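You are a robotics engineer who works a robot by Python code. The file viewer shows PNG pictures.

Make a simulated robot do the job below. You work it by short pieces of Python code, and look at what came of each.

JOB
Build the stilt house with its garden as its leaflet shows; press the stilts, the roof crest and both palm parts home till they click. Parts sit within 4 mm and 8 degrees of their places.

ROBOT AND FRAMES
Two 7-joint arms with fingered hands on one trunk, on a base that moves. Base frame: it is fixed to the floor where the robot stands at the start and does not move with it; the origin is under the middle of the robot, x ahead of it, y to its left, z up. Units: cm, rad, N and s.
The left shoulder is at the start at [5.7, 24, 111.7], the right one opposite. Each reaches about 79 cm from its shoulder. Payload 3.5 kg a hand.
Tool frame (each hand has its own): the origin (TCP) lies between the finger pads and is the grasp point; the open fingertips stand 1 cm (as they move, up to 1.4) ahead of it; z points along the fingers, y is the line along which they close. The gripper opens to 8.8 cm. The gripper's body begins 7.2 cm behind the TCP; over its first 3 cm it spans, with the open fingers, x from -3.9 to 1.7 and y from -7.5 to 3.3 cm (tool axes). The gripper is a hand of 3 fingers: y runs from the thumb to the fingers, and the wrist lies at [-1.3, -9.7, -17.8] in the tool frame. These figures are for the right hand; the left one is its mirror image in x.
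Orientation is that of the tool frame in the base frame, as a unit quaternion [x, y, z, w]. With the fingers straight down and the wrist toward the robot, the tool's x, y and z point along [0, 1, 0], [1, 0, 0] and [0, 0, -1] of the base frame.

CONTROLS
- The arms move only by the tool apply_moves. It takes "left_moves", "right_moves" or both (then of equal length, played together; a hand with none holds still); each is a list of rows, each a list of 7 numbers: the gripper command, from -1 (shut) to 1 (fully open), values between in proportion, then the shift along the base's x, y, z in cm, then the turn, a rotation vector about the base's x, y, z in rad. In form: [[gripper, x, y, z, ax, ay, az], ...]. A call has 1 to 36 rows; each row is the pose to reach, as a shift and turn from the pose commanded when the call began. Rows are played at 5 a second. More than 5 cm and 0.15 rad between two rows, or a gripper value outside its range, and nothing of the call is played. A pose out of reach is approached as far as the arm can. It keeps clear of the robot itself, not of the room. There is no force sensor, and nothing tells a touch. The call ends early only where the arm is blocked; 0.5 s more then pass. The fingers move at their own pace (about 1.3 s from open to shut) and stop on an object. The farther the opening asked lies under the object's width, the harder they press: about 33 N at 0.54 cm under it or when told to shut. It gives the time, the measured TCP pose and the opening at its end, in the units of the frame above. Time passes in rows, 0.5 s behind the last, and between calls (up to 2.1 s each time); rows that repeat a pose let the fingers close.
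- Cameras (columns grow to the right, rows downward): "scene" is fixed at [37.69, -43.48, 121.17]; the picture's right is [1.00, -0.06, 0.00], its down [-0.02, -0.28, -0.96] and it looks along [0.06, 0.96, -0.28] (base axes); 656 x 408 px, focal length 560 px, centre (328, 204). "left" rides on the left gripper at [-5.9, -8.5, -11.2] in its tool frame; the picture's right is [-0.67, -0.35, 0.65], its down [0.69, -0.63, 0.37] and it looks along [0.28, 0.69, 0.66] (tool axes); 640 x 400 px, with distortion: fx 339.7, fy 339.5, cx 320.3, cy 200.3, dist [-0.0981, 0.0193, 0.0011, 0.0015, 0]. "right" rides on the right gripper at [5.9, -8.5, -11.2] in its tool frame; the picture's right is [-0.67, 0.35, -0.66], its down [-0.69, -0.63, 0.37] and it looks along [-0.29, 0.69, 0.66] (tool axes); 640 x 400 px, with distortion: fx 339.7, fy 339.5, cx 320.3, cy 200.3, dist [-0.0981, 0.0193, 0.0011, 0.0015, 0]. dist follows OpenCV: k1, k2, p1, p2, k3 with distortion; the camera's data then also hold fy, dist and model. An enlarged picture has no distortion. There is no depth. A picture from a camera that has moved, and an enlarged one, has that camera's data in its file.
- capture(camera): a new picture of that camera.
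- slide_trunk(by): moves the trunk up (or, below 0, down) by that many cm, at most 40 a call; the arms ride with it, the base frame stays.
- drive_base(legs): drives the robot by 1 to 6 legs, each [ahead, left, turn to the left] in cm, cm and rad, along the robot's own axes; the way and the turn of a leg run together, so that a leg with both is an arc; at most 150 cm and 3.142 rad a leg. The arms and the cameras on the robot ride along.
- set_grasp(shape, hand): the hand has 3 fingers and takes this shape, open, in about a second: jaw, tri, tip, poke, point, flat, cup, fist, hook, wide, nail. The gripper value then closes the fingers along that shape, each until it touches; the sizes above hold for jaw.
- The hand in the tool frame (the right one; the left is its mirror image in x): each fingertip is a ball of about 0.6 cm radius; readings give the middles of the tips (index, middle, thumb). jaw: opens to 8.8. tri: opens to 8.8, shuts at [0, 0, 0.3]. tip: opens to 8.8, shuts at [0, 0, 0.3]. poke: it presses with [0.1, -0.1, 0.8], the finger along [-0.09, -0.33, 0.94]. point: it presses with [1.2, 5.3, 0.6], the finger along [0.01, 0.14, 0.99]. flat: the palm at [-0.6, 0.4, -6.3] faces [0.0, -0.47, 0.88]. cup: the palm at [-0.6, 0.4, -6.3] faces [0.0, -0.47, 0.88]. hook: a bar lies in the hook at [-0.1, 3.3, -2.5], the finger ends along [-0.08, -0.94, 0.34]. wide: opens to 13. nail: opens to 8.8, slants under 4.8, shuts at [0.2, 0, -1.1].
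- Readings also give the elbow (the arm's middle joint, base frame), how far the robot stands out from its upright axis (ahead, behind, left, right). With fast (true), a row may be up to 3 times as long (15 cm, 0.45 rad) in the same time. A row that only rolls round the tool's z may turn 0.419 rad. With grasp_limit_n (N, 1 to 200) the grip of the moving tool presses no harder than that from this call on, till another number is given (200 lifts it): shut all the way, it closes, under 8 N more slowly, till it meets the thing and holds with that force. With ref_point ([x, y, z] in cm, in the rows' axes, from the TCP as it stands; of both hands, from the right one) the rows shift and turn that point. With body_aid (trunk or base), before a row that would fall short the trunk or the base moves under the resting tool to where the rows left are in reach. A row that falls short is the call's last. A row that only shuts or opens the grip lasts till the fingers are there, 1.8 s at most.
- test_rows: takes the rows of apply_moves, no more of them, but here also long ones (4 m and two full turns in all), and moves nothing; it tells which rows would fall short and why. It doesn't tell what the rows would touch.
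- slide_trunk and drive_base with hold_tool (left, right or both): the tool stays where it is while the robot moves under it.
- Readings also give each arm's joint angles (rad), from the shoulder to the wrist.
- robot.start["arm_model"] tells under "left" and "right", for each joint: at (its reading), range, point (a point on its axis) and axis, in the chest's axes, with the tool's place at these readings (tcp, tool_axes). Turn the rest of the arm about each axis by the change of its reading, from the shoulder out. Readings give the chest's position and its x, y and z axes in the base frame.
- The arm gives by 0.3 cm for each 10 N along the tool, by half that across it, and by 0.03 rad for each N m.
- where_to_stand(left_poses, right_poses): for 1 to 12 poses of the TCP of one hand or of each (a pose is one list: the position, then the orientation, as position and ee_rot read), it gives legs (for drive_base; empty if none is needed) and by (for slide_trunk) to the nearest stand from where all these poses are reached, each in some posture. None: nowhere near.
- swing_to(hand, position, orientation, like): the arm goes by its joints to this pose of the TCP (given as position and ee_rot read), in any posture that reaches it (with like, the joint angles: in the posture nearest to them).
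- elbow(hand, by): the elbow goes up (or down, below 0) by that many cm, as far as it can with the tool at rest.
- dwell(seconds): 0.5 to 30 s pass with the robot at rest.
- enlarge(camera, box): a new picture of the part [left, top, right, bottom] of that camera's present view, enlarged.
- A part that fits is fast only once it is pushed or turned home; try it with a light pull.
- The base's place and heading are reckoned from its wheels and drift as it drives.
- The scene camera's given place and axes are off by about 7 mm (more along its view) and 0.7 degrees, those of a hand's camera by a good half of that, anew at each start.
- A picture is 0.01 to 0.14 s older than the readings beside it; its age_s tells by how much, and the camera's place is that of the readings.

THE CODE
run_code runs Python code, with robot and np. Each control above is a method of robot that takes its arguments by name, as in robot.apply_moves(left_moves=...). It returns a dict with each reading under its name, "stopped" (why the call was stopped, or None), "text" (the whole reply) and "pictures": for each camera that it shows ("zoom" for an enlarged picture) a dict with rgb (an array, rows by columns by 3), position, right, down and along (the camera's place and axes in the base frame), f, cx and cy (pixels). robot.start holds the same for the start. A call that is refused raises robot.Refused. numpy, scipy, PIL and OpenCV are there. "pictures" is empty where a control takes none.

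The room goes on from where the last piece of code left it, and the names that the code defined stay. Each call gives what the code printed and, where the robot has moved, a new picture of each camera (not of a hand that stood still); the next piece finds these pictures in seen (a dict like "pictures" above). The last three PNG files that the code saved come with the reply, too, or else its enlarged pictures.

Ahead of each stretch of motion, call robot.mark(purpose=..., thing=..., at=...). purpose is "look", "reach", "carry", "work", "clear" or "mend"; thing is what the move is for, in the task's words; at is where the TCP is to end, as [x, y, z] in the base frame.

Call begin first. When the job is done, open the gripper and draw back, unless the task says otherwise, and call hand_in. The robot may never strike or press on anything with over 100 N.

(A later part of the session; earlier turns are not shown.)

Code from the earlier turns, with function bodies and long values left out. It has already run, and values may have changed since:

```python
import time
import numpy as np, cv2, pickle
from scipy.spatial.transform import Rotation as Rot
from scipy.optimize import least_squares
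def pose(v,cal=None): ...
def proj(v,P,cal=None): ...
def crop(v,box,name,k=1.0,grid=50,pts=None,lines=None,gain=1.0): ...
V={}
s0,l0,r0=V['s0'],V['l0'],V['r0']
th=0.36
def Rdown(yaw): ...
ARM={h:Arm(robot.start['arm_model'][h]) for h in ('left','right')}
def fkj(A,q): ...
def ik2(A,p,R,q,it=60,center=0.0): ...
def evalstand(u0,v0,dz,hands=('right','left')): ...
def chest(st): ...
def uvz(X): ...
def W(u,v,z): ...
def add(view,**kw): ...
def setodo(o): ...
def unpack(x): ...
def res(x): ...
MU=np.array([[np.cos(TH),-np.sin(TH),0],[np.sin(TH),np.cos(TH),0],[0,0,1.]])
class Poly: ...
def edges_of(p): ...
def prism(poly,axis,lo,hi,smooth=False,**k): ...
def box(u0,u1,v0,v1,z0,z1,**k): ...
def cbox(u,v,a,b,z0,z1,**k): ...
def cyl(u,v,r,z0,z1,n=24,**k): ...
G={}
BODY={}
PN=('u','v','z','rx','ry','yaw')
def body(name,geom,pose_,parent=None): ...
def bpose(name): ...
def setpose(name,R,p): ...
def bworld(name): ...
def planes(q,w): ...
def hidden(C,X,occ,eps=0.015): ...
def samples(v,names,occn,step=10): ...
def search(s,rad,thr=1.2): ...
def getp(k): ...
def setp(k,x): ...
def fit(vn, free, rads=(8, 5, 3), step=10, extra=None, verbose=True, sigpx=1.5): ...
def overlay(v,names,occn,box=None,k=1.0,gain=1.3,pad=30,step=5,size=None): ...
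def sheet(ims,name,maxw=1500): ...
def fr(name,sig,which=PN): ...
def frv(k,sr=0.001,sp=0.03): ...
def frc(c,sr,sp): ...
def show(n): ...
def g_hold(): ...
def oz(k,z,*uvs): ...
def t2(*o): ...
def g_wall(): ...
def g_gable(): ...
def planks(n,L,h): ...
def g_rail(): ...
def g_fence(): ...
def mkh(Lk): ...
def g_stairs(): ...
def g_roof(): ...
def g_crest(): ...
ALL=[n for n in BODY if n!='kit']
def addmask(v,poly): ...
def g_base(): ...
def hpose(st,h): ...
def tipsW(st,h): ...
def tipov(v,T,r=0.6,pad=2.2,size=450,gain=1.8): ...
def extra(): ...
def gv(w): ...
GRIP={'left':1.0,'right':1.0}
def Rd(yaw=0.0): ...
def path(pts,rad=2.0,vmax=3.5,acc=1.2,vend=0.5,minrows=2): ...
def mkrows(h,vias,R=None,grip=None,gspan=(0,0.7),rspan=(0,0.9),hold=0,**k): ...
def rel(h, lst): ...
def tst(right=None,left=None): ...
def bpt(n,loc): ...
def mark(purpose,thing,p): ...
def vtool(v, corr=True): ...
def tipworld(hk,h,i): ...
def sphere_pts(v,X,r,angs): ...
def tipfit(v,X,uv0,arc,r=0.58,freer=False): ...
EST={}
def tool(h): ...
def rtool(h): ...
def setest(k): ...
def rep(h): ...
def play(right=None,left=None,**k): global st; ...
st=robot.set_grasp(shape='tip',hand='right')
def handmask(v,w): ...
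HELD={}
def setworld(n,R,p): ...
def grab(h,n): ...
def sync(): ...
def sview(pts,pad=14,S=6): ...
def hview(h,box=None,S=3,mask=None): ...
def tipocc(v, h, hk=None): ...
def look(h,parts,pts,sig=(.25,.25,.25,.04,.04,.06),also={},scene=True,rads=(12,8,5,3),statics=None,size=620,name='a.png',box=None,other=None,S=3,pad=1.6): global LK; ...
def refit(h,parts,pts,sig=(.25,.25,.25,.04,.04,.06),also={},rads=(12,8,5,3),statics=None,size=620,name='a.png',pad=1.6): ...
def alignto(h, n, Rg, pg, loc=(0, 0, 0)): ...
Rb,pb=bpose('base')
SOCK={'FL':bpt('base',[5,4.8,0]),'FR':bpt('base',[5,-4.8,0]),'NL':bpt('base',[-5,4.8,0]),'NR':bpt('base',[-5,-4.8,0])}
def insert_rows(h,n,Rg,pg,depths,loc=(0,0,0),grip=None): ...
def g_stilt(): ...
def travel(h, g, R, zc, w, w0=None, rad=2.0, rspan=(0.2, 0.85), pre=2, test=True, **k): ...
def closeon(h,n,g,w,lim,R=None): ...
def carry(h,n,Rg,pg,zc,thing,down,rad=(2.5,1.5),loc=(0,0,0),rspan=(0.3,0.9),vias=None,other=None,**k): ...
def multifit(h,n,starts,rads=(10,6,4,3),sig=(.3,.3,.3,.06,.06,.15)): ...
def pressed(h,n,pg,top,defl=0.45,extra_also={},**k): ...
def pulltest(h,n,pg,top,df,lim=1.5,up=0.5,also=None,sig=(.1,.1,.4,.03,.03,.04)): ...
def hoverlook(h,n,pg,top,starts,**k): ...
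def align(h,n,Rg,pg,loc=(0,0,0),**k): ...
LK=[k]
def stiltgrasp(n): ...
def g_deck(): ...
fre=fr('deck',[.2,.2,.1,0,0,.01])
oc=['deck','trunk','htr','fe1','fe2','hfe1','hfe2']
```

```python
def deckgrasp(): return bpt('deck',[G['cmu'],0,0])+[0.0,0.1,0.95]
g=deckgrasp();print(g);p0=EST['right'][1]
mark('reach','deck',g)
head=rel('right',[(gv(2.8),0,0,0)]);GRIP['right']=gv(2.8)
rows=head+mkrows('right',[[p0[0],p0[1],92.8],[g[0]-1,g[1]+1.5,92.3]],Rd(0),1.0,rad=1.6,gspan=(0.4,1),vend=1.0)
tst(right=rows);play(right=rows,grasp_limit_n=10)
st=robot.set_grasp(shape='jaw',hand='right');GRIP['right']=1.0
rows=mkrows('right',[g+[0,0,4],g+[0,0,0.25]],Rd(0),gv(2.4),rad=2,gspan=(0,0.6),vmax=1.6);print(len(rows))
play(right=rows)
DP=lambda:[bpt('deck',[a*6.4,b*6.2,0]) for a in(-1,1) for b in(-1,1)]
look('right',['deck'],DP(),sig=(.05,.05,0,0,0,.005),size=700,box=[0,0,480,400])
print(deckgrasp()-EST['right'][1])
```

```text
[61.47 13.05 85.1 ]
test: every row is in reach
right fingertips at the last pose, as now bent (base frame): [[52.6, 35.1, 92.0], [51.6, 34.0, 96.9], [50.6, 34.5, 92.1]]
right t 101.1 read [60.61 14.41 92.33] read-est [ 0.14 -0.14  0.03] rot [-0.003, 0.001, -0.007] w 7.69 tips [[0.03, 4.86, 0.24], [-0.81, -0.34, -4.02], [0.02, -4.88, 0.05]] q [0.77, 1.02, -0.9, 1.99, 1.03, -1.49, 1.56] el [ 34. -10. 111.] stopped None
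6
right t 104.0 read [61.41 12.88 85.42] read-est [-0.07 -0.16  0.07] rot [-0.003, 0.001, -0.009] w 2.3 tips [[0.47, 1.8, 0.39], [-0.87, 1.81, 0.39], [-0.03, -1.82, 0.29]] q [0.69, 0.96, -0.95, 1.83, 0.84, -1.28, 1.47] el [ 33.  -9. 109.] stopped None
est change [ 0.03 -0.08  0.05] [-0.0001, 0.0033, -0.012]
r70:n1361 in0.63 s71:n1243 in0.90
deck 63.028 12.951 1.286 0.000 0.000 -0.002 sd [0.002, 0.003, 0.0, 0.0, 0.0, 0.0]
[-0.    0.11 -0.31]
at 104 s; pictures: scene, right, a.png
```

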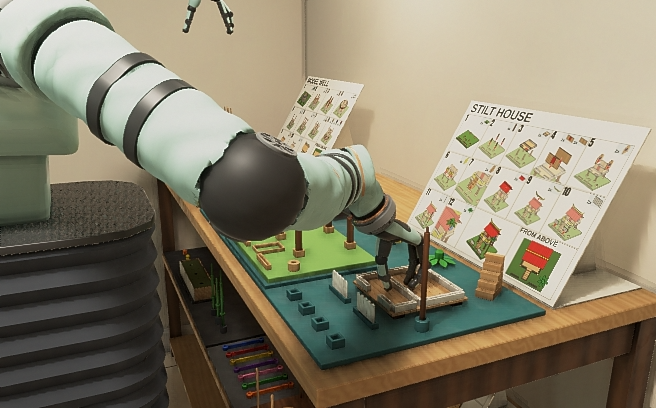

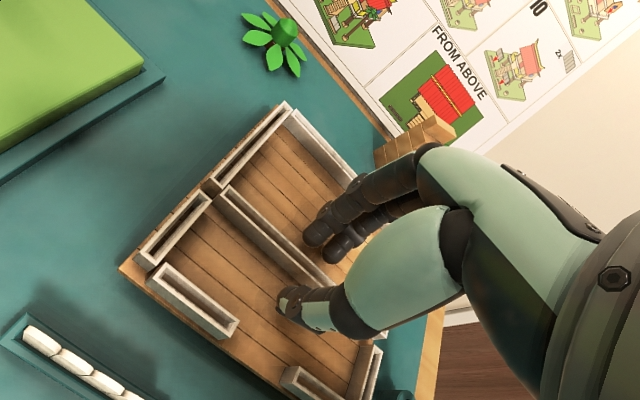

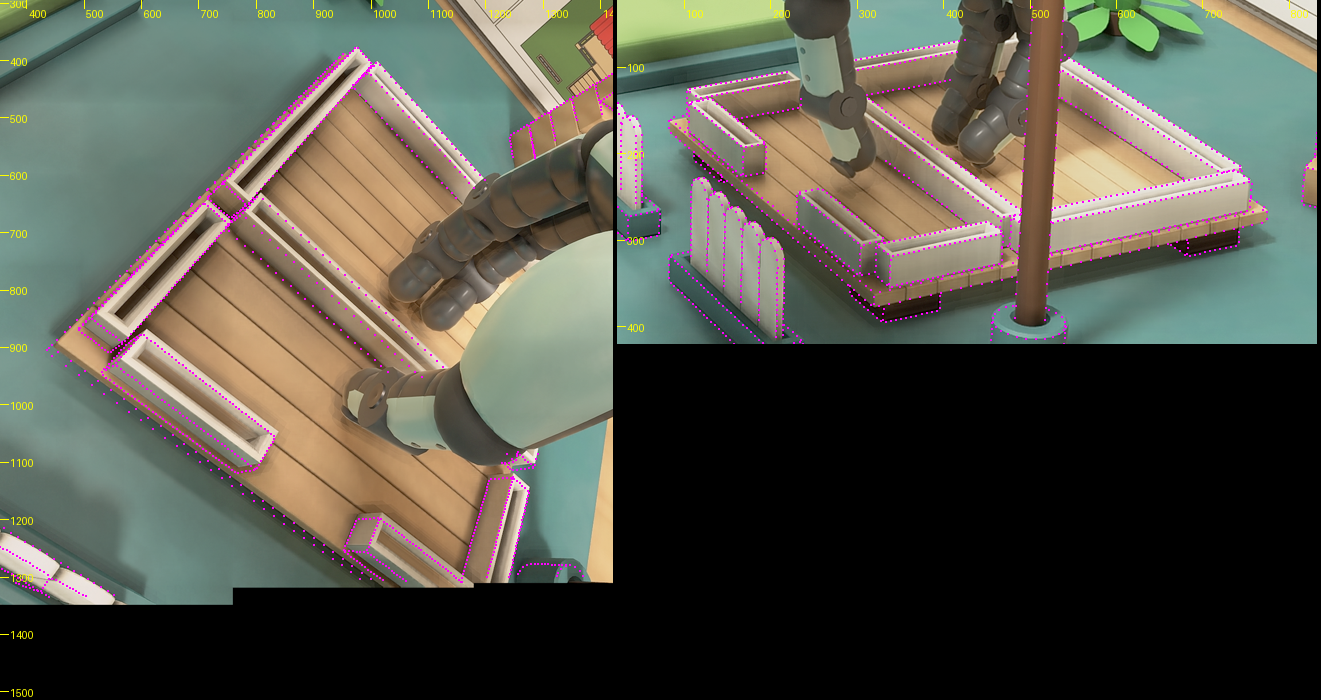

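```python
V['rD']=V[LK[0]];V['sD']=V[LK[1]]
fre=fr('deck',[.2,.2,.1,0,0,.01])
for k in('da','db','dt','ch','cw','cbu','cmu','cl','cgv','cgu','cgl','csu','crl','cfu','cfv','dsu','dsw','dsh'): fre[k]=(None,0.15)
for k in('rD','rA','rB','r3'): fre.update(frv(k,0.003,0.1))
V['rD'].d[:]=0
fit({'rD':(['deck','stairs','fe1','hfe1'],ALL)},frv('rD',0.004,0.15),rads=(16,10,6,4),step=8)
vn={k:(['deck','stairs','fe1','hfe1','h1','h2','h3','htr'],oc+['stairs']) for k in('s0','l0','l1','r0','r3','rA','rB','rD')}
fit(vn,fre,rads=(6,4,3,2),step=8)
print({k:round(G[k],3) for k in fre if k in G});print(V['rD'].d)
setest('rD');print(deckgrasp()-EST['right'][1])
sheet([overlay(V['rD'],['deck'],oc,size=1100,gain=1.3)],'a.png',1900)
```

```text
rD:n1237 in0.57
s0:n1510 in0.91 l0:n1451 in0.91 l1:n1300 in0.90 r0:n610 in0.96 r3:n954 in0.94 rA:n1478 in0.92 rB:n1278 in0.95 rD:n1248 in0.62
{'deck.u': 63.013, 'deck.v': 12.962, 'deck.z': 1.286, 'deck.yaw': -0.0, 'da': 12.926, 'db': 12.423, 'dt': 0.424, 'ch': 0.911, 'cw': 0.754, 'cbu': 5.854, 'cmu': -1.541, 'cl': 10.552, 'cgv': 5.707, 'cgu': 2.167, 'cgl': 7.561, 'csu': -4.138, 'crl': 3.556, 'cfu': -5.946, 'cfv': 3.409, 'dsu': 0.055, 'dsw': 1.796, 'dsh': 0.852}
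[ 0.    0.    0.   -0.07  0.19  0.16]
est change [-0.    0.   -0.14] [0.006, -0.0117, 0.0012]
[-0.01  0.11 -0.17]
at 104 s; pictures: a.png
```

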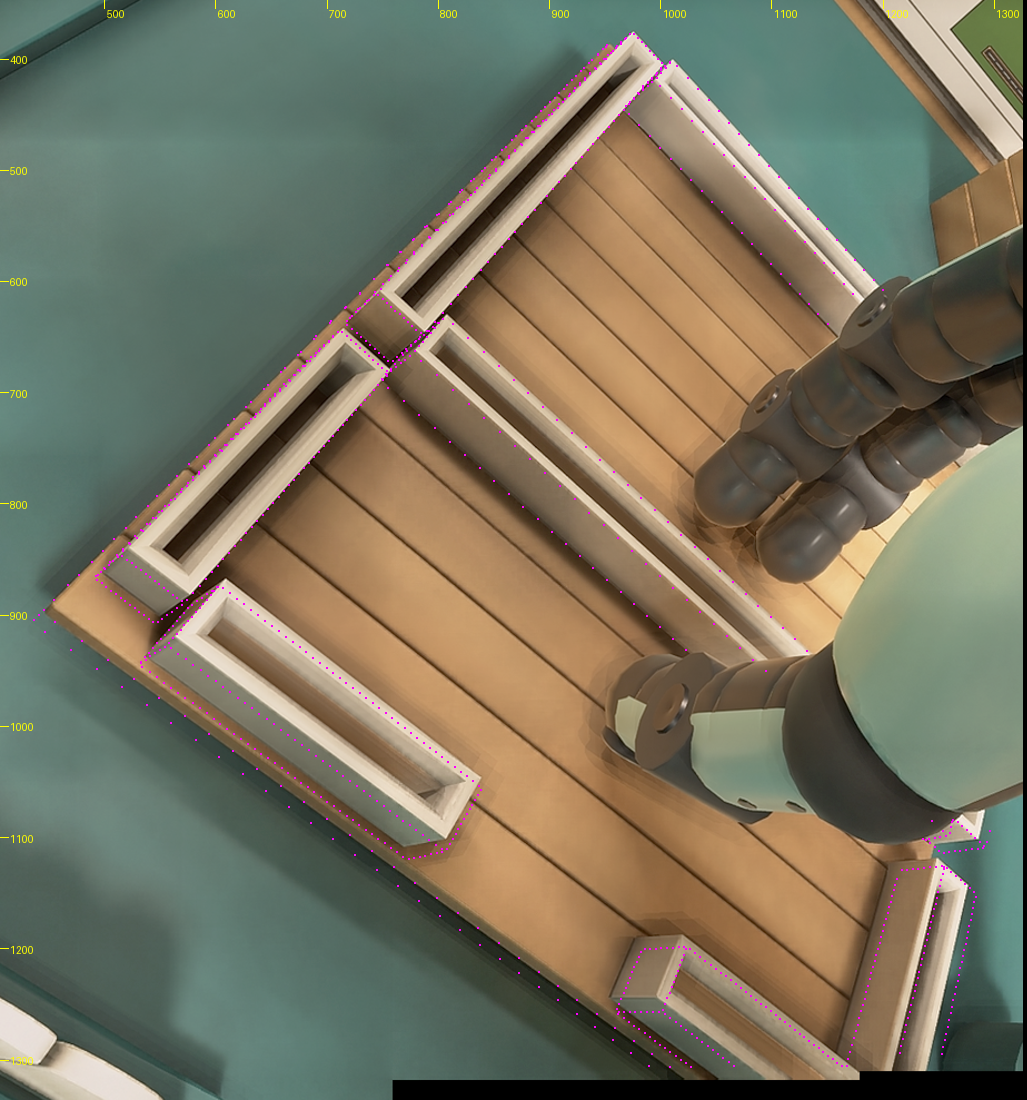

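```python
def pnp(k,pairs,sr=0.01,sp=0.3):
    v=V[k];X=np.array([p for p,_ in pairs])@MU.T;uv=np.array([u for _,u in pairs],float)
    def f(d): v.d=d.copy();return np.r_[(proj(v,X)-uv).ravel()/1.5,d[:3]/sr,d[3:]/sp]
    so=least_squares(f,np.zeros(6));v.d=so.x.copy();print('pnp',so.x.round(4).tolist(),(proj(v,X)-uv).round(1).tolist())
g_=G;h=G['ch'];w=G['cw']/2;L=G['crl']/2
D=lambda *a:bpt('deck',a)
pnp('rD',[(D(G['cgu']+G['cgl']/2,G['cgv']+w,h),(973.7,376.6)),(D(G['cfu']+w,G['cfv']+L,h),(608.8,867.6)),(D(G['cfu']+w,G['cfv']-L,h),(837,1044.8)),(D(G['cfu']-w,G['cfv']-L,h),(806.5,1100.5)),(D(G['cfu']-w,G['cfv']+L,h),(563,918.9)),
 (D(G['cfu']+w,-G['cfv']+L,h),(1018.7,1187.8)),(D(G['cfu']-w,-G['cfv']+L,h),(1000.7,1243.5)),(D(-G['da']/2,G['db']/2,0),(447.9,892.8)),(D(G['csu']+L,-G['cgv']+w,h),(1247.9,1118.5))])
fit(vn,fre,rads=(4,3,2),step=8)
print({k:round(G[k],3) for k in fre if k in G});print(V['rD'].d.round(4).tolist())
setest('rD');print(deckgrasp()-EST['right'][1])
```

```text
pnp [0.0013, 0.003, 0.0027, -0.0419, 0.188, -0.0669] [[-1.2, -0.2], [-1.3, -0.7], [1.7, 1.5], [0.1, 1.7], [-1.5, 0.6], [1.4, -0.7], [-3.2, 1.1], [3.0, -2.2], [0.6, -1.3]]
s0:n1511 in0.92 l0:n1451 in0.90 l1:n1300 in0.91 r0:n611 in0.95 r3:n954 in0.94 rA:n1482 in0.92 rB:n1283 in0.95 rD:n1286 in0.91
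{'deck.u': 63.021, 'deck.v': 12.962, 'deck.z': 1.282, 'deck.yaw': 0.0, 'da': 12.914, 'db': 12.418, 'dt': 0.43, 'ch': 0.915, 'cw': 0.752, 'cbu': 5.847, 'cmu': -1.552, 'cl': 10.546, 'cgv': 5.705, 'cgu': 2.158, 'cgl': 7.558, 'csu': -4.15, 'crl': 3.55, 'cfu': -5.953, 'cfv': 3.402, 'dsu': 0.046, 'dsw': 1.796, 'dsh': 0.842}
[-0.0015, 0.0008, -0.0008, -0.0218, 0.1502, -0.0516]
est change [-0.16  0.    0.17] [-0.0043, 0.0049, 0.0004]
[ 0.14  0.11 -0.35]
at 104 s; pictures: none, as the robot has not moved
```

```python
src8=r'''
def score(k,names,occn=None,step=10):
    sc=[]
    for q in samples(V[k],names,occn or ALL,step): search(q,3);sc.append(np.where(q['w']>0,q['w']*np.exp(-0.5*(q['d']/1.0)**2),0))
    return np.concatenate(sc).mean() if sc else 0
def fitview(k,S_):
    v=V[k];d0=v.d.copy();best=None
    for i,t in enumerate([None,(0,0,0),(.12,0,0),(-.12,0,0),(0,.12,0),(0,-.12,0),(0,0,.2),(0,0,-.2)]):
        v.d=d0.copy()
        if t is not None: v.d[3:]=np.array(t)+(0.5*d0[3:] if i>1 else 0)
        fit({k:(S_,ALL)},frv(k,0.002,0.12),rads=(9,5,3),step=14,verbose=False);s=score(k,S_,step=14)
        if best is None or s>best[0]: best=(s,v.d.copy())
        if s>0.68: break
    v.d=best[1];print(k,'view score',round(best[0],2),'tries',i+1,v.d[3:].round(2))
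def refit(h,parts,pts,sig=(.25,.25,.25,.04,.04,.06),also={},rads=(12,8,5,3),statics=None,size=620,name='a.png',pad=1.6,viewfit=True):
    ks=LK;S_=[n for n in (statics or ALL) if n not in parts];fre={}
    hk=[k for k in ks if V[k].cam!='scene'];held=[HELD[x][0] for x in HELD]
    for k in hk:
        fre.update(frv(k,0.002,0.12))
        if not getattr(V[k],'done',False):
            fitview(k,S_+[n for n in parts if n not in held and max(sig[:3])<0.11]);V[k].done=True
    if V[ks[0]].cam==h: setest(ks[0]);sync()
    for n in parts: fre.update(fr(n,sig))
    fre.update(also)
    sd=fit({k:(S_+parts,ALL) for k in ks},fre,rads=rads,step=7)
    for k in hk:
        Rt,pt=vtool(V[k]);EST[V[k].cam]=(MU.T@Rt,MU.T@pt)
    for n in parts:
        print(show(n),'sd',np.round([sd.get(n+'.'+a,0) for a in PN],3).tolist(),'score',[round(float(score(k,[n],step=5)),2) for k in ks])
    if h in HELD: grab(h,HELD[h][0]);print('in hand',HELD[h][2].round(2),Rot.from_matrix(Rd()@HELD[h][1]).as_rotvec().round(3).tolist())
    ims=[]
    for k in ks:
        P=np.array(pts)@MU.T;uv=proj(V[k],P);m=pad*V[k].f/np.linalg.norm(P.mean(0)-pose(V[k])[1]);H,Wd=V[k].img.shape[:2]
        bx=np.clip([*(uv.min(0)-m),*(uv.max(0)+m)],0,[Wd,H,Wd,H])
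        if bx[2]-bx[0]>20 and bx[3]-bx[1]>20: ims.append(overlay(V[k],S_+parts,ALL,box=bx,size=size,gain=1.5,step=6))
    sheet(ims,name,1900)
'''
open('lib.py','a').write(src8); exec(src8)
closeon('right','deck',deckgrasp(),2.2,10,R=Rd(0))
mark('carry','deck',[57.43+G['cmu'],36.87,91.5])
play(right=rel('right',[(-1,0,0,0.2),(-1,0,0,0.5),(-1,0,0,0.9)]))
sync();look('right',['deck'],DP(),sig=(.2,.2,.4,.05,.05,.03),size=700,box=[0,0,480,400])
```

```text
right t 106.1 read [61.69 12.86 85.12] read-est [ 0.21 -0.18  0.03] rot [0.005, -0.004, -0.002] w 0.21 tips [[0.43, 0.43, 0.38], [-0.88, 0.66, 0.29], [0.02, -0.95, 0.15]] q [0.69, 0.96, -0.95, 1.82, 0.83, -1.25, 1.45] el [ 33.  -9. 109.] stopped None
right t 107.0 read [61.61 12.99 86.02] read-est [ 0.13 -0.06  0.03] rot [0.005, -0.004, -0.002] w 0.2 tips [[0.55, 0.5, 0.34], [-0.88, 0.66, 0.29], [-0.17, -1.02, 0.26]] q [0.7, 0.97, -0.95, 1.83, 0.85, -1.27, 1.46] el [ 32.  -9. 109.] stopped None
r72 view score 0.73 tries 1 [-0.21  0.17 -0.02]
est change [ 0.11 -0.02 -0.07] [0.0065, -0.0043, 0.0008]
r72:n1271 in0.51 s73:n1165 in0.72
deck 63.138 12.923 2.139 -0.019 0.014 0.004 sd [0.003, 0.003, 0.003, 0.001, 0.001, 0.0] score [0.25, 0.49]
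in hand [-0.12  1.56  0.94] [-0.024, 0.018, 0.003]
at 107 s; pictures: scene, right, a.png
```

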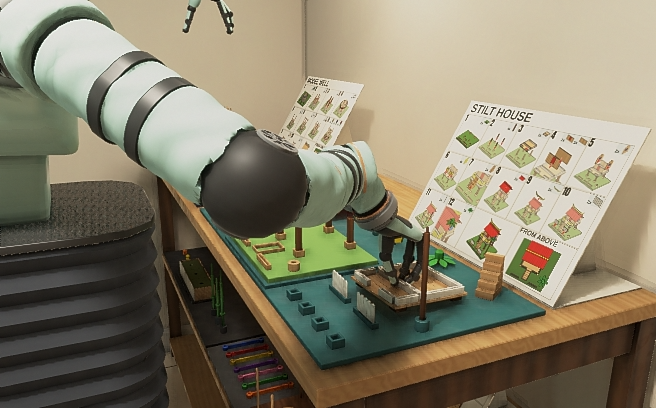

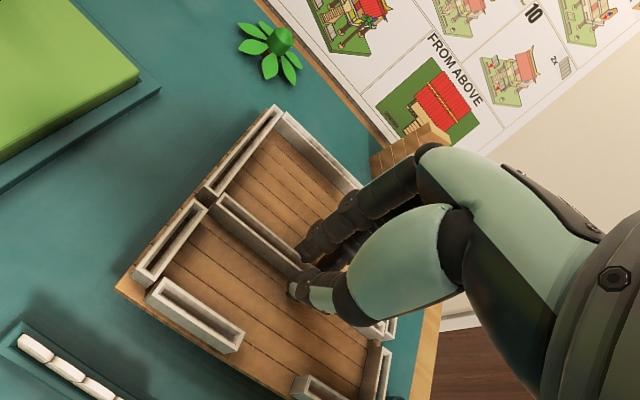

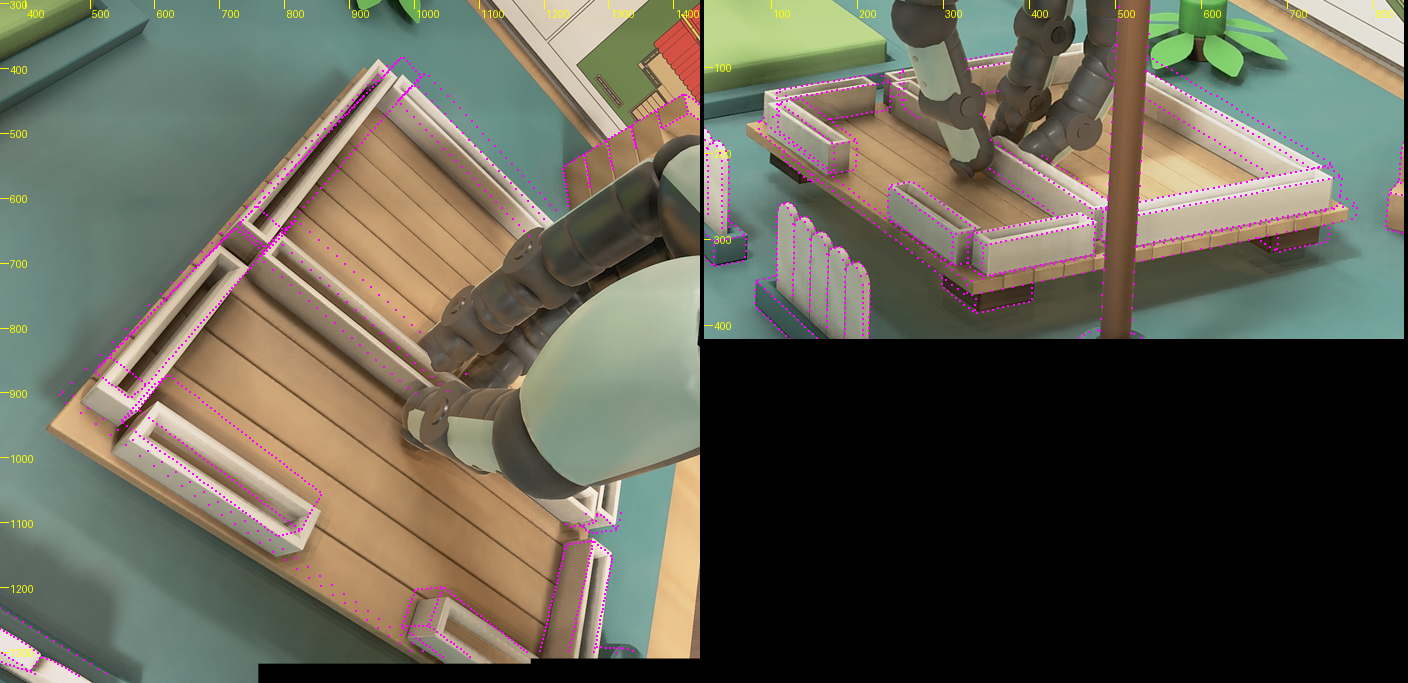

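```python
src9=r'''
def dtmaps(v):
    if hasattr(v,'dt'): return v.dt
    f=cv2.GaussianBlur(np.sqrt(v.img.astype(np.float32)+4)*12,(0,0),1.1)
    gx=cv2.Sobel(f,cv2.CV_32F,1,0)/8;gy=cv2.Sobel(f,cv2.CV_32F,0,1)/8
    m=gx**2+gy**2;c=m.argmax(2)[...,None];gx=np.take_along_axis(gx,c,2)[...,0];gy=np.take_along_axis(gy,c,2)[...,0]
    e=cv2.Canny((gx*64).astype(np.int16),(gy*64).astype(np.int16),64*0.9,64*1.8,L2gradient=True)>0
    a=np.arctan2(gy,gx)%np.pi;o=[]
    for b in range(12):
        d=np.abs((a-b*np.pi/12+np.pi/2)%np.pi-np.pi/2)
        o.append(cv2.distanceTransform((~(e&(d<0.22))).astype(np.uint8),cv2.DIST_L2,3).clip(0,60).astype(np.float16))
    v.dt=np.array(o);return v.dt
def gsearch(n,ks,sig=(.3,.3,.2,.05,.05,.08),piv=(0,0,0),tries=4,N=500,seed=0,verbose=True):
    rg=np.random.default_rng(seed);R0,p0=bpose(n);c=p0+R0@np.array(piv,float);D=[]
    w=np.vstack(bworld(n)[1])
    for k in ks:
        for s in samples(V[k],[n],ALL,8):
            X=(w[s['I']]*(1-s['T'])+w[s['J']]*s['T'])@MU-c
            b=np.round((np.arctan2(s['tg'][:,0],-s['tg'][:,1])%np.pi)/(np.pi/12)).astype(int)%12
            i=rg.permutation(len(X))[:350];D.append((V[k],X[i],b[i],dtmaps(V[k])))
    sig=np.array(sig,float)
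    def sc(P,s):
        Rr=Rot.from_rotvec(P[:,3:]).as_matrix();t=0
        for v,X,b,dt in D:
            uv=proj(v,(np.einsum('pij,nj->pni',Rr,X)+c+P[:,None,:3])@MU.T)
            x=np.round(uv[...,0]).astype(int).clip(0,dt.shape[2]-1);y=np.round(uv[...,1]).astype(int).clip(0,dt.shape[1]-1)
            d=dt[b[None,:],y,x].astype(np.float32);t=t+(1/(1+(d/s)**2)).mean(1)
        return t/len(D)-0.004*((P/np.maximum(sig,1e-9))**2).sum(1)
    res=[]
    for tr in range(tries):
        mu=np.zeros(6) if tr==0 else rg.normal(size=6)*sig*0.6;C=np.diag(sig**2+1e-14)
        for it,s in enumerate(np.geomspace(7,1.5,16)):
            P=rg.multivariate_normal(mu,C,N*(4 if it==0 else 1));q=sc(P,s);E=P[np.argsort(-q)[:N//12]]
            C=0.25*C+0.75*((E-mu).T@(E-mu)/len(E))+np.diag((sig*0.01)**2+1e-14);mu=E.mean(0)
        res.append((sc(mu[None],1.5)[0],mu))
    s,mu=max(res,key=lambda a:a[0]);Rr=Rot.from_rotvec(mu[3:]).as_matrix()
    setworld(n,Rr@R0,c+mu[:3]+Rr@(p0-c))
    if verbose: print('search',np.round([a[0] for a in res],2),mu.round(3).tolist())
def glook(h,n,pts,gsig=(.3,.3,.2,.05,.05,.08),piv=(0,0,0),box=None,scene=True,other=None,size=550,name='a.png',S=3,tries=4,also={},fsig=None,again=False,pad=1.6,statics=None):
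    global LK
    if not again:
        sync();ks=[hview(h,box,S)]
        if scene: ks.append(sview(pts))
        if other: ks.append(hview(other[0],other[1],4))
        LK=ks
        for k in ks:
            tipocc(V[k],h)
            if V[k].cam!='scene': fitview(k,[a for a in (statics or ALL) if a!=n]);V[k].done=True
        setest(ks[0]);sync()
    gsearch(n,LK,gsig,piv,tries)
    if h in HELD and HELD[h][0]==n: grab(h,n)
    refit(h,[n],pts,sig=fsig or tuple(max(s,0) for s in gsig),also=also,rads=(4,3,2.5),size=size,name=name,pad=pad,statics=statics)
'''
open('lib.py','a').write(src9); exec(src9)
t0=time.time();glook('right','deck',DP(),piv=(G['cmu'],0,0.7),again=True,size=700);print(time.time()-t0)
```

```text
search [0.78 0.78 0.79 0.78] [-0.227, 0.062, -0.049, -0.002, 0.03, 0.051]
est change [0. 0. 0.] [0.0, 0.0, 0.0]
r72:n1308 in0.89 s73:n1174 in0.92
deck 62.889 13.062 2.052 -0.021 0.044 0.056 sd [0.002, 0.003, 0.002, 0.0, 0.0, 0.0] score [0.81, 0.79]
in hand [0.01 1.31 1.05] [-0.026, 0.047, 0.055]
21.504421710968018
at 107 s; pictures: a.png
```

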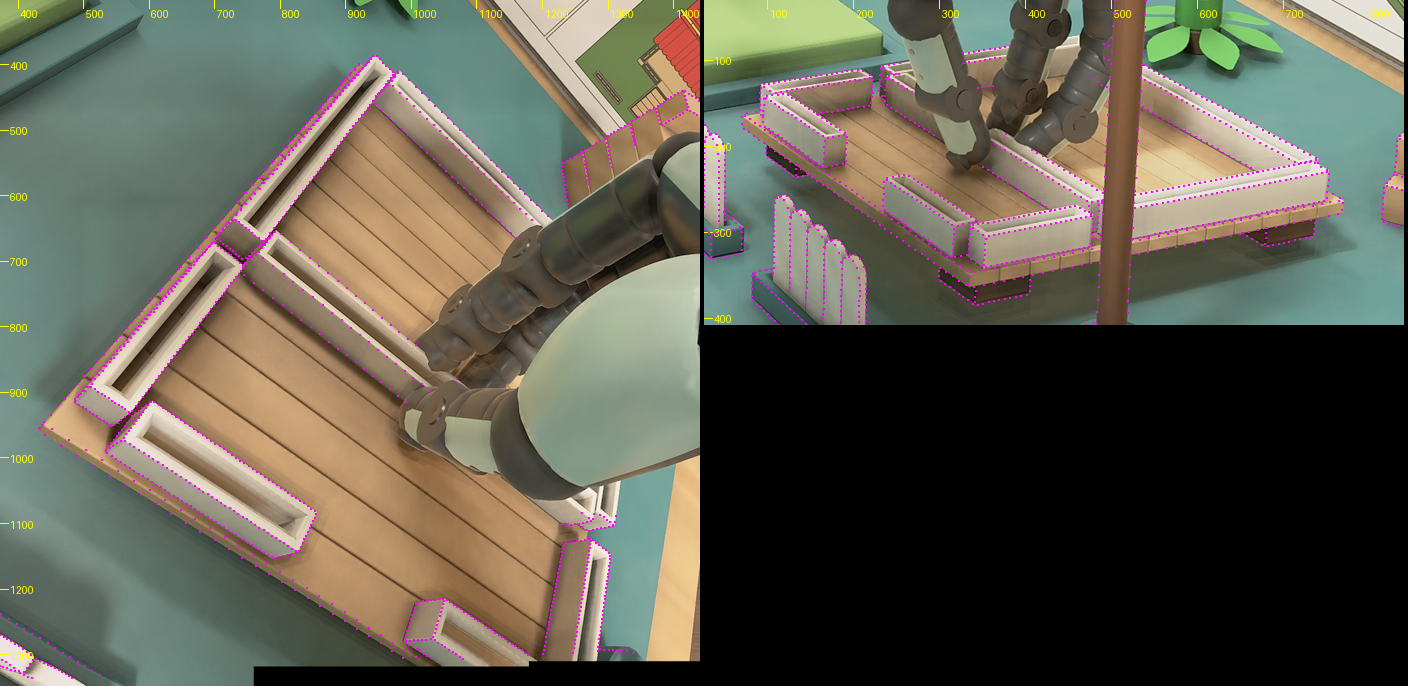

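```python
DK=np.mean([bpt(f'st{i}',[0,0,G['stt']]) for i in(1,2,3,4)],0)+[-G['dsu'],0,G['dt']];print(DK,[bpt(f'st{i}',[0,0,G['stt']]) for i in(1,2,3,4)])
carry('right','deck',Rb,DK+[0,0,1.3],94,'deck',1.3,rad=(4,1.5),vias=lambda p0,pt:[[p0[0],p0[1]+1,94.0],[pt[0],pt[1],94.2],pt],vmax=2.6,acc=0.8)
DP2=lambda:[bpt('deck',[a*6.4,b*6.2,z]) for a in(-1,1) for b in(-1,1) for z in(1,-4)]
sync();glook('right','deck',DP2(),piv=(G['cmu'],0,0.7),box=[0,0,480,400],size=800)
print(DK,bpose('deck')[1])
```

```text
[57.37 36.87 90.52] [array([62.41, 41.67, 90.09]), array([62.43, 32.08, 90.07]), array([52.43, 41.65, 90.08]), array([52.39, 32.09, 90.11])]
right t 110.7 read [56.19 36.86 92.92] read-est [ 0.17 -0.05  0.12] rot [0.022, -0.043, -0.052] w 0.21 tips [[0.55, 0.5, 0.34], [-0.93, 0.71, 0.36], [-0.02, -1.02, 0.22]] q [0.99, 0.39, -1.11, 1.88, 1.03, -2.09, 2.17] el [ 41.   8. 106.] stopped None
r74 view score 0.75 tries 1 [-0.15 -0.14  0.08]
est change [0.06 0.06 0.04] [-0.0039, 0.0035, 0.0024]
search [0.71 0.71 0.71 0.71] [0.026, 0.018, -0.019, 0.017, 0.022, 0.002]
est change [0. 0. 0.] [0.0, 0.0, 0.0]
r74:n1454 in0.88 s75:n1276 in0.72
deck 57.423 36.988 8.950 0.014 0.026 0.005 sd [0.004, 0.003, 0.003, 0.001, 0.001, 0.0] score [0.8, 0.57]
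in hand [0.04 1.32 1.11] [-0.008, 0.07, 0.056]
[57.37 36.87 90.52] [57.43 36.98 91.81]
at 111 s; pictures: scene, right, a.png
```

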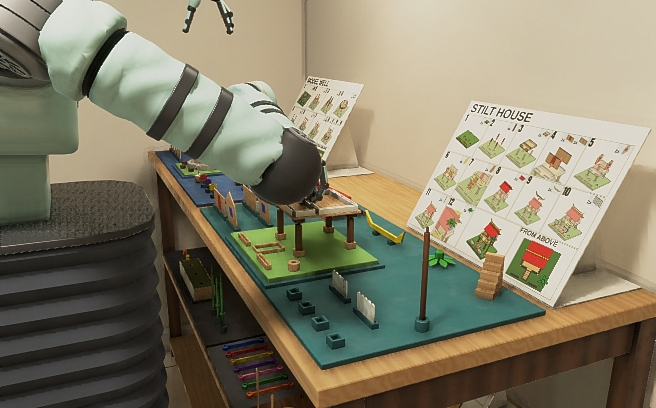

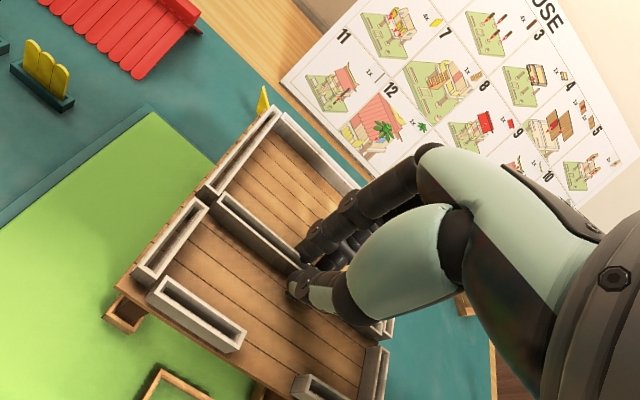

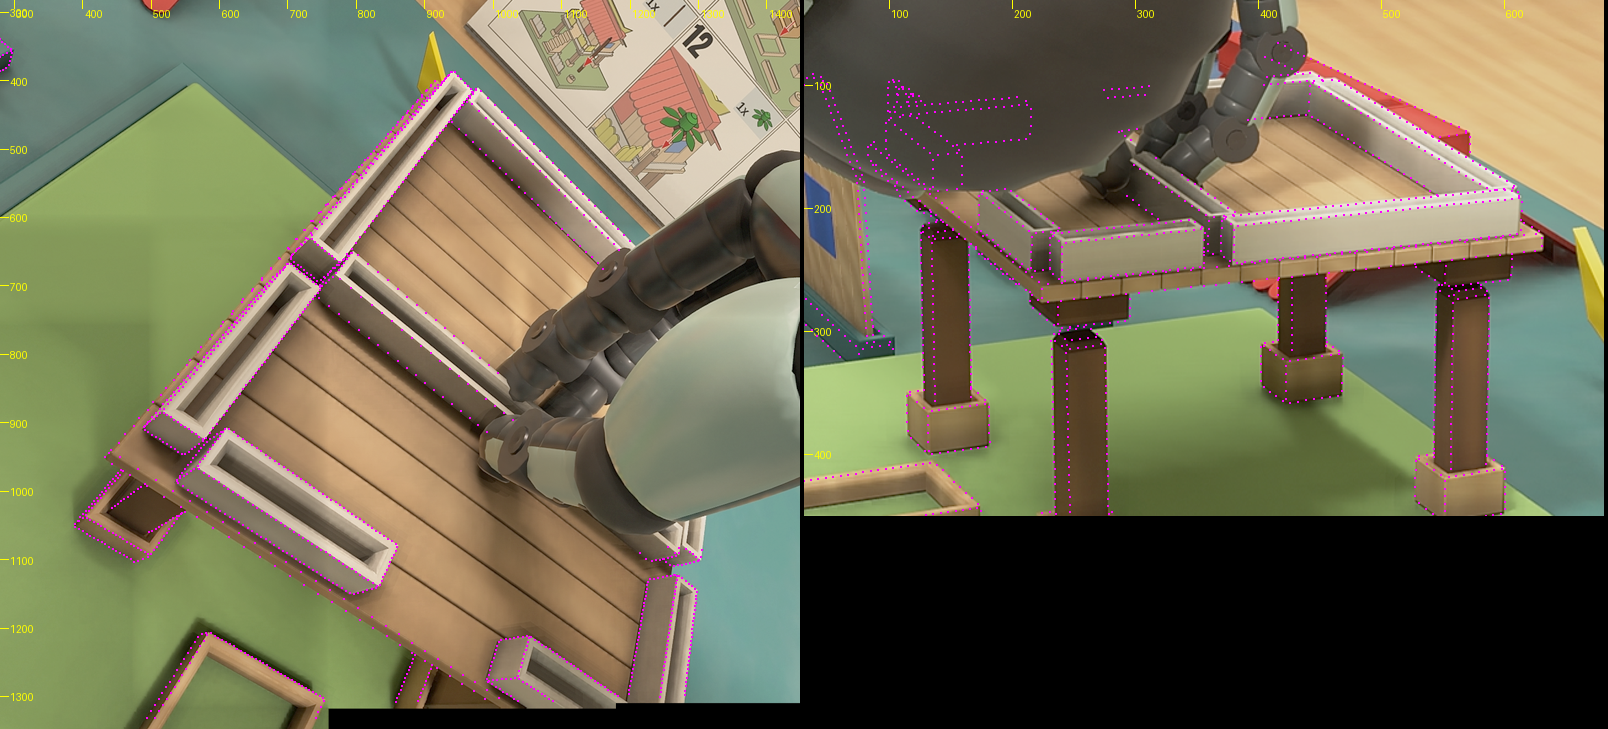

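```python
play(right=insert_rows('right','deck',Rb,DK+[0.01,0,0],[1.22,1.05,0.8,0.55,0.3,0.1,-0.05]))
sync();glook('right','deck',DP2(),gsig=(.15,.15,.3,.03,.03,.02),piv=(G['cmu'],0,0.7),box=[0,0,480,400],size=650,tries=2)
print(DK,bpose('deck')[1])
```

```text
right t 112.5 read [56.12 36.72 91.56] read-est [ 0.14 -0.17  0.08] rot [0.006, -0.076, -0.05] w 0.2 tips [[0.55, 0.5, 0.34], [-0.93, 0.71, 0.36], [0.0, -0.93, 0.13]] q [0.98, 0.4, -1.16, 1.87, 0.97, -2.07, 2.18] el [ 41.   7. 106.] stopped None
r76 view score 0.77 tries 1 [-0.09 -0.05 -0.09]
est change [0.01 0.01 0.05] [-0.0005, -0.0049, 0.0052]
search [0.74 0.74] [-0.005, 0.003, 0.023, 0.001, 0.005, -0.006]
est change [0. 0. 0.] [0.0, 0.0, 0.0]
r76:n1437 in0.90 s77:n1339 in0.71
deck 57.374 36.895 7.674 -0.000 -0.001 -0.000 sd [0.004, 0.003, 0.003, 0.0, 0.001, 0.0] score [0.79, 0.6]
in hand [0.04 1.32 1.11] [-0.007, 0.075, 0.051]
[57.37 36.87 90.52] [57.38 36.88 90.53]
at 112 s; pictures: scene, right, a.png
```

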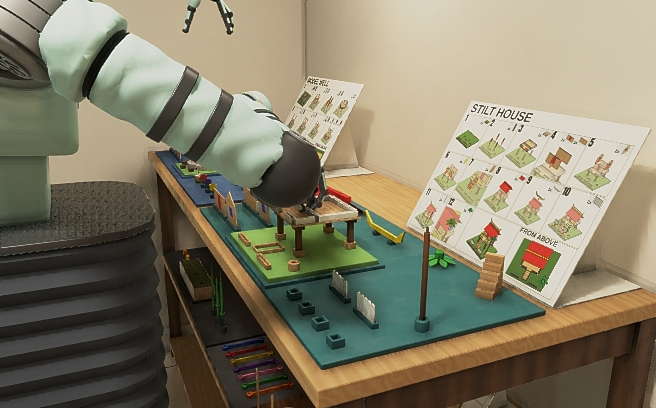

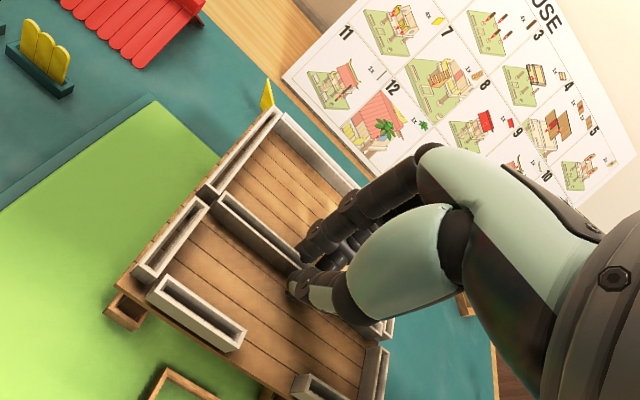

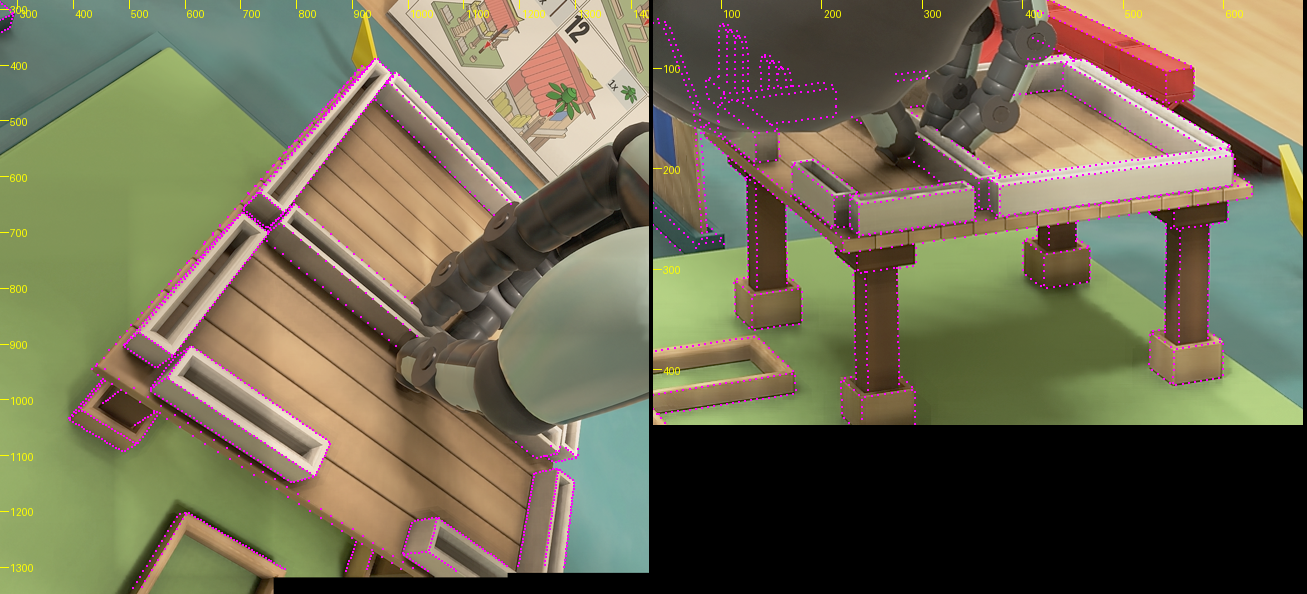

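```python
HELD.pop('right')
def plategrasp(h,n,z): return bpt(n,[0,0,z])+[0,(-0.1 if h=='left' else 0.1),0.3]
EST['left']=rtool('left')
gL=plategrasp('left','wB',3.85);p0=EST['right'][1];pl=EST['left'][1]
rr=rel('right',[(gv(1.6),0,0,0),(gv(2.4),0,0,0.05)]);GRIP['right']=gv(2.4)
rr+=mkrows('right',[p0+[0,0,5],[52,14,106]],Rd(0.8),gv(4.5),rad=3,rspan=(0.25,0.95),gspan=(0.3,0.9))
rl=mkrows('left',[gL+[0,0,9],gL],Rd(0),gv(2.6),rad=6,gspan=(0.1,0.7))
print(len(rr),len(rl));n=max(len(rr),len(rl));tst(right=rr+[rr[-1]]*(n-len(rr)),left=rl+[rl[-1]]*(n-len(rl)))
mark('reach','back wall',gL);play(right=rr,left=rl)
WP=lambda n,L,H:[bpt(n,[0,s*L/2,z]) for s in(-1,1) for z in(0,H)]
look('left',['wB'],WP('wB',10,5),sig=(.05,.1,0,0,.01,.005),size=700,box=[140,0,640,400])
print(plategrasp('left','wB',3.85)-EST['left'][1])
```

```text
15 15
test: left hand would fall short: row 12, 13, 14, 15 (row 12: joint 1, 2 at its end (1 is at the shoulder); short by 1.9 cm and 0.0 rad; another posture of the arm reaches the last pose; with body_aid the robot looks for a place from which the rows are in reach)
left fingertips at the last pose, as now bent (base frame): [[31.5, 81.7, 87.0], [31.1, 83.1, 86.9], [22.1, 78.7, 87.1]]
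right fingertips at th
right t 115.9 read [ 52.59  16.95 104.66] read-est [ 0.59  2.95 -1.34] rot [0.002, -0.011, 0.656] w 3.93 tips [[0.49, 2.56, 0.33], [-0.93, 2.64, 0.39], [0.02, -2.73, 0.23]] q [0.72, 1.22, -0.52, 2.3, 1.59, -1.45, 0.89] el [ 31. -14. 116.] stopped None
left t 115.9 read [53.2  66.17 92.53] read-est [-0.38  0.2   5.53] rot [0.001, 0.003, -0.002] w 2.56 tips [[-0.51, 1.87, 0.32], [0.91, 1.92, 0.33], [-0.04, -1.86, 0.24]] q [-1.16, 2.55, 0.58, 2.1, 0.53, -0.66, 2.26] el [ 32.  79. 134.] stopped None
l78 view score 0.55 tries 8 [-0.11  0.01  0.06]
est change [-0.37  0.24  5.67] [-0.0002, 0.0041, -0.0008]
l78:n1370 in0.70 s79:n931 in0.76
wB 53.690 66.054 0.000 0.000 -0.042 0.000 sd [0.015, 0.006, 0.0, 0.0, 0.003, 0.001] score [0.67, 0.87]
[ 0.36 -0.27 -5.64]
at 116 s; pictures: scene, right, left, a.png
```

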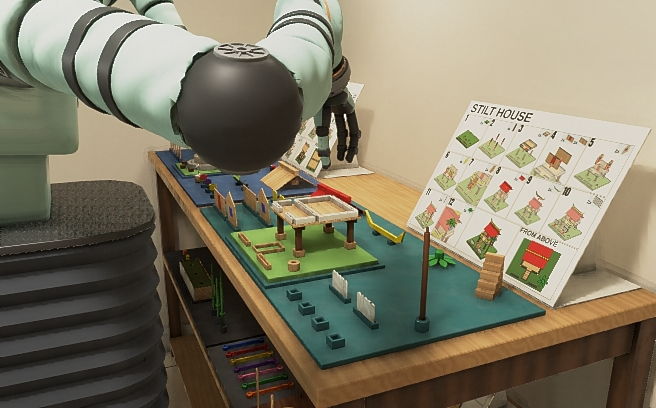

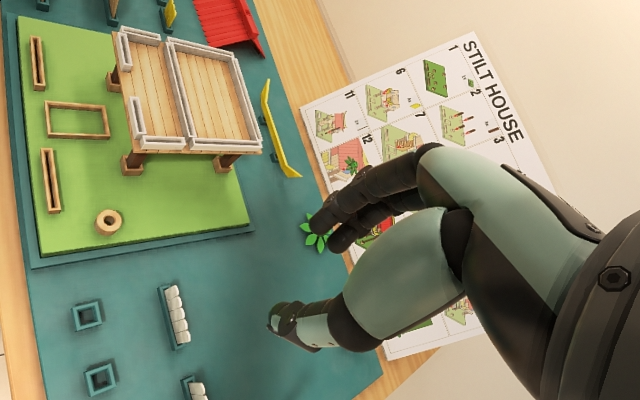

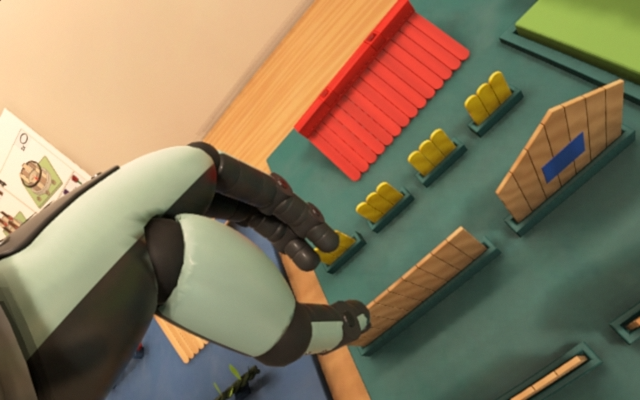

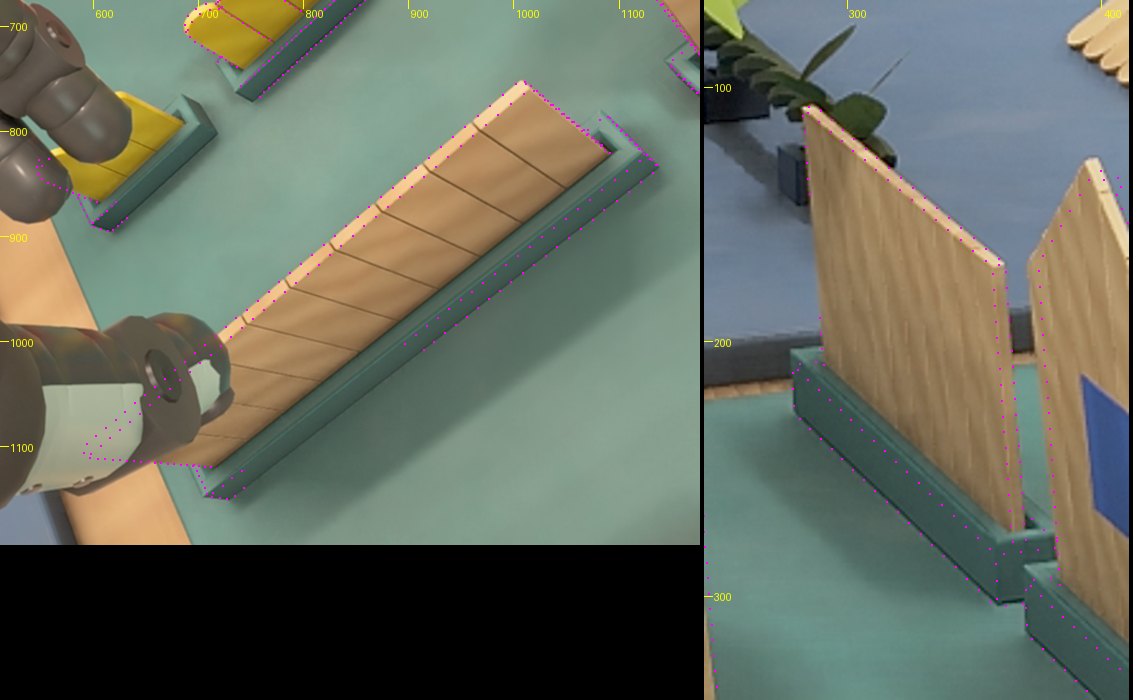

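```python
EST['right']=rtool('right');GRIP['right']=gv(st['right_width'])
V['lA']=V[LK[0]]
Rc,pc=chest(st);A=ARM['left'];qc=np.array(st['left_joint angles'])
qa,e,_=ik2(A,Rc.T@(W(53.2,66.1,98)-pc),Rc.T@Rdown(th),qc,60);print(qa,e)
for tg in [(53.5,66,97),(53.5,66,87),(46.6,66,87),(46.6,66,94),(46.6,55.3,89.5),(46.6,55.3,96),(63.2,36.8,96),(55.8,36.8,96),(71,58.8,87)]:
    qb,e,pts=ik2(A,Rc.T@(W(*tg)-pc),Rc.T@Rdown(th),np.array([0.5,0.9,-0.5,2.1,1.1,-1.6,1.3]),60,0.0);print(tg,qb,round(e,2),uvz(pc+Rc@pts[3]))
qb,e,pts=ik2(A,Rc.T@(W(53.5,66,97)-pc),Rc.T@Rdown(th),np.array([0.6,0.9,-0.6,2.1,1.1,-1.6,1.3]),60,0.0)
for s in np.linspace(0,1,9):
    p,R,J,pts=fkj(A,qa+(qb-qa)*s)
    print(round(s,2),uvz(pc+Rc@p),'wrist',uvz(pc+Rc@pts[5]),'elb',uvz(pc+Rc@pts[3]),uvz(Rc@R[:,2]))
```

```text
[-0.88  2.52  0.44  2.17  0.72 -0.58  2.1 ] 1.947950548458832e-14
(53.5, 66, 97) [ 0.31  1.15 -0.32  2.24  1.2  -1.58  1.31] 0.0 [ 22.8   86.35 110.31]
(53.5, 66, 87) [ 0.2   1.   -0.44  2.08  0.87 -1.34  1.18] 0.0 [ 20.55  84.13 105.31]
(46.6, 66, 87) [-0.02  1.09 -0.4   2.29  0.77 -1.32  1.28] 0.0 [ 15.16  85.91 107.02]
(46.6, 66, 94) [ 0.03  1.22 -0.27  2.43  1.03 -1.47  1.38] 0.0 [ 16.74  87.72 110.94]
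(46.6, 55.3, 89.5) [ 0.26  0.85 -0.67  2.39  0.82 -1.83  1.62] 0.0 [ 22.38  80.75 101.83]
(46.6, 55.3, 96) [ 0.42  0.91 -0.6   2.51  1.14 -2.08  1.81] 0.0 [ 26.23  81.67 104.77]
(63.2, 36.8, 96) [ 0.97  0.31 -0.82  1.64  0.99 -1.98  1.71] 0.0 [ 40.77  62.59 105.92]
(55.8, 36.8, 96) [ 0.84  0.31 -0.84  1.93  1.07 -2.28  1.95] 0.0 [ 38.18  63.4  102.77]
(71, 58.8, 87) [ 0.75  0.63 -0.62  1.37  0.88 -1.29  1.  ] 0.0 [ 35.82  73.33 104.76]
0.0 [53.2 66.1 98. ] wrist [ 43.51  67.37 115.79] elb [ 30.05  78.78 138.46] [-0.  0. -1.]
0.12 [ 54.47  72.25 101.62] wrist [ 42.85  71.   118.21] elb [ 25.73  81.88 138.56] [ 0.11  0.08 -0.99]
0.25 [ 54.25  77.12 103.8 ] wrist [ 41.79  73.88 119.49] elb [ 21.8   84.66 137.08] [ 0.16  0.14 -0.98]
0.38 [ 53.33  80.29 104.3 ] wrist [ 40.79  75.82 119.62] elb [ 18.69  86.98 134.2 ] [ 0.17  0.16 -0.97]
0.5 [ 52.42  81.45 103.33] wrist [ 40.24  76.67 118.84] elb [ 16.76  88.7  130.21] [ 0.16  0.16 -0.98]
0.62 [ 52.    80.44 101.44] wrist [ 40.35  76.26 117.52] elb [ 16.25  89.68 125.54] [ 0.12  0.12 -0.99]
0.75 [52.2  77.32 99.34] wrist [ 41.14  74.54 116.13] elb [ 17.21  89.79 120.65] [ 0.08  0.07 -0.99]
0.88 [52.83 72.36 97.71] wrist [ 42.41  71.5  115.1 ] elb [ 19.58  88.91 116.03] [ 0.04  0.02 -1.  ]
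1.0 [53.5 66.  97. ] wrist [ 43.81  67.27 114.79] elb [ 23.09  87.   112.1 ] [-0.  0. -1.]
at 116 s; pictures: none, as the robot has not moved
```

```python
def checked(**a):
    m=max(len(x) for x in a.values())
    t=robot.test_rows(**{k+'_moves':x+[x[-1]]*(m-len(x)) for k,x in a.items()})['text']
    if 'every row is in reach' not in t: print(t);raise Exception('reach')
    return a
mark('mend','back wall',[53.5,66,95])
play(**checked(left=rel('left',[(GRIP['left'],0,0,1.2),(GRIP['left'],0,0,3.0)])))
tg=np.array([53.5,66,95.]);qb,e,pts=ik2(A,Rc.T@(MU@tg-pc),Rc.T@Rdown(th),np.array([0.5,0.9,-0.55,2.1,1.1,-1.6,1.3]),60,0.0)
st=robot.swing_to(hand='left',position=(MU@tg).tolist(),orientation=Rot.from_matrix(Rdown(th)).as_quat().tolist(),like=qb.tolist())
EST['left']=(Rd(0),tg.copy());rep('left')
gL=plategrasp('left','wB',3.85);mark('reach','back wall',gL)
play(**checked(left=mkrows('left',[gL],Rd(0))))
look('left',['wB'],WP('wB',10,5),sig=(.05,.1,0,0,.01,.005),size=700,box=[140,0,640,400])
print(plategrasp('left','wB',3.85)-EST['left'][1])
```

```text
left t 116.9 read [53.39 66.03 95.69] read-est [ 0.21 -0.18  0.05] rot [0.001, 0.003, -0.002] w 2.56 tips [[-0.51, 1.87, 0.32], [0.91, 1.92, 0.33], [-0.04, -1.86, 0.24]] q [-1.0, 2.53, 0.51, 2.14, 0.64, -0.63, 2.18] el [ 31.  79. 137.] stopped None
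left t 119.5 read [53.49 66.03 95.03] read-est [-0.01  0.03  0.03] rot [-0.003, 0.001, -0.0] w 2.56 tips [[-0.51, 1.87, 0.32], [0.91, 1.92, 0.33], [-0.04, -1.86, 0.24]] q [0.3, 1.16, -0.38, 2.23, 1.13, -1.51, 1.32] el [ 23.  87. 110.] stopped None
left t 121.2 read [53.54 65.99 87.02] read-est [-0.01  0.05  0.02] rot [-0.006, 0.001, -0.0] w 2.56 tips [[-0.51, 1.87, 0.32], [0.91, 1.92, 0.33], [-0.04, -1.86, 0.24]] q [0.21, 1.03, -0.48, 2.09, 0.87, -1.33, 1.21] el [ 21.  85. 106.] stopped None
l80 view score 0.58 tries 8 [ 0.02  0.06 -0.01]
est change [-0.07  0.08 -0.04] [-0.0057, 0.0015, 0.0]
l80:n1399 in0.72 s81:n928 in0.75
wB 53.688 66.057 0.000 0.000 -0.041 0.001 sd [0.02, 0.005, 0.0, 0.0, 0.004, 0.001] score [0.66, 0.86]
[ 0.07 -0.07  0.03]
at 121 s; pictures: scene, left, a.png
```

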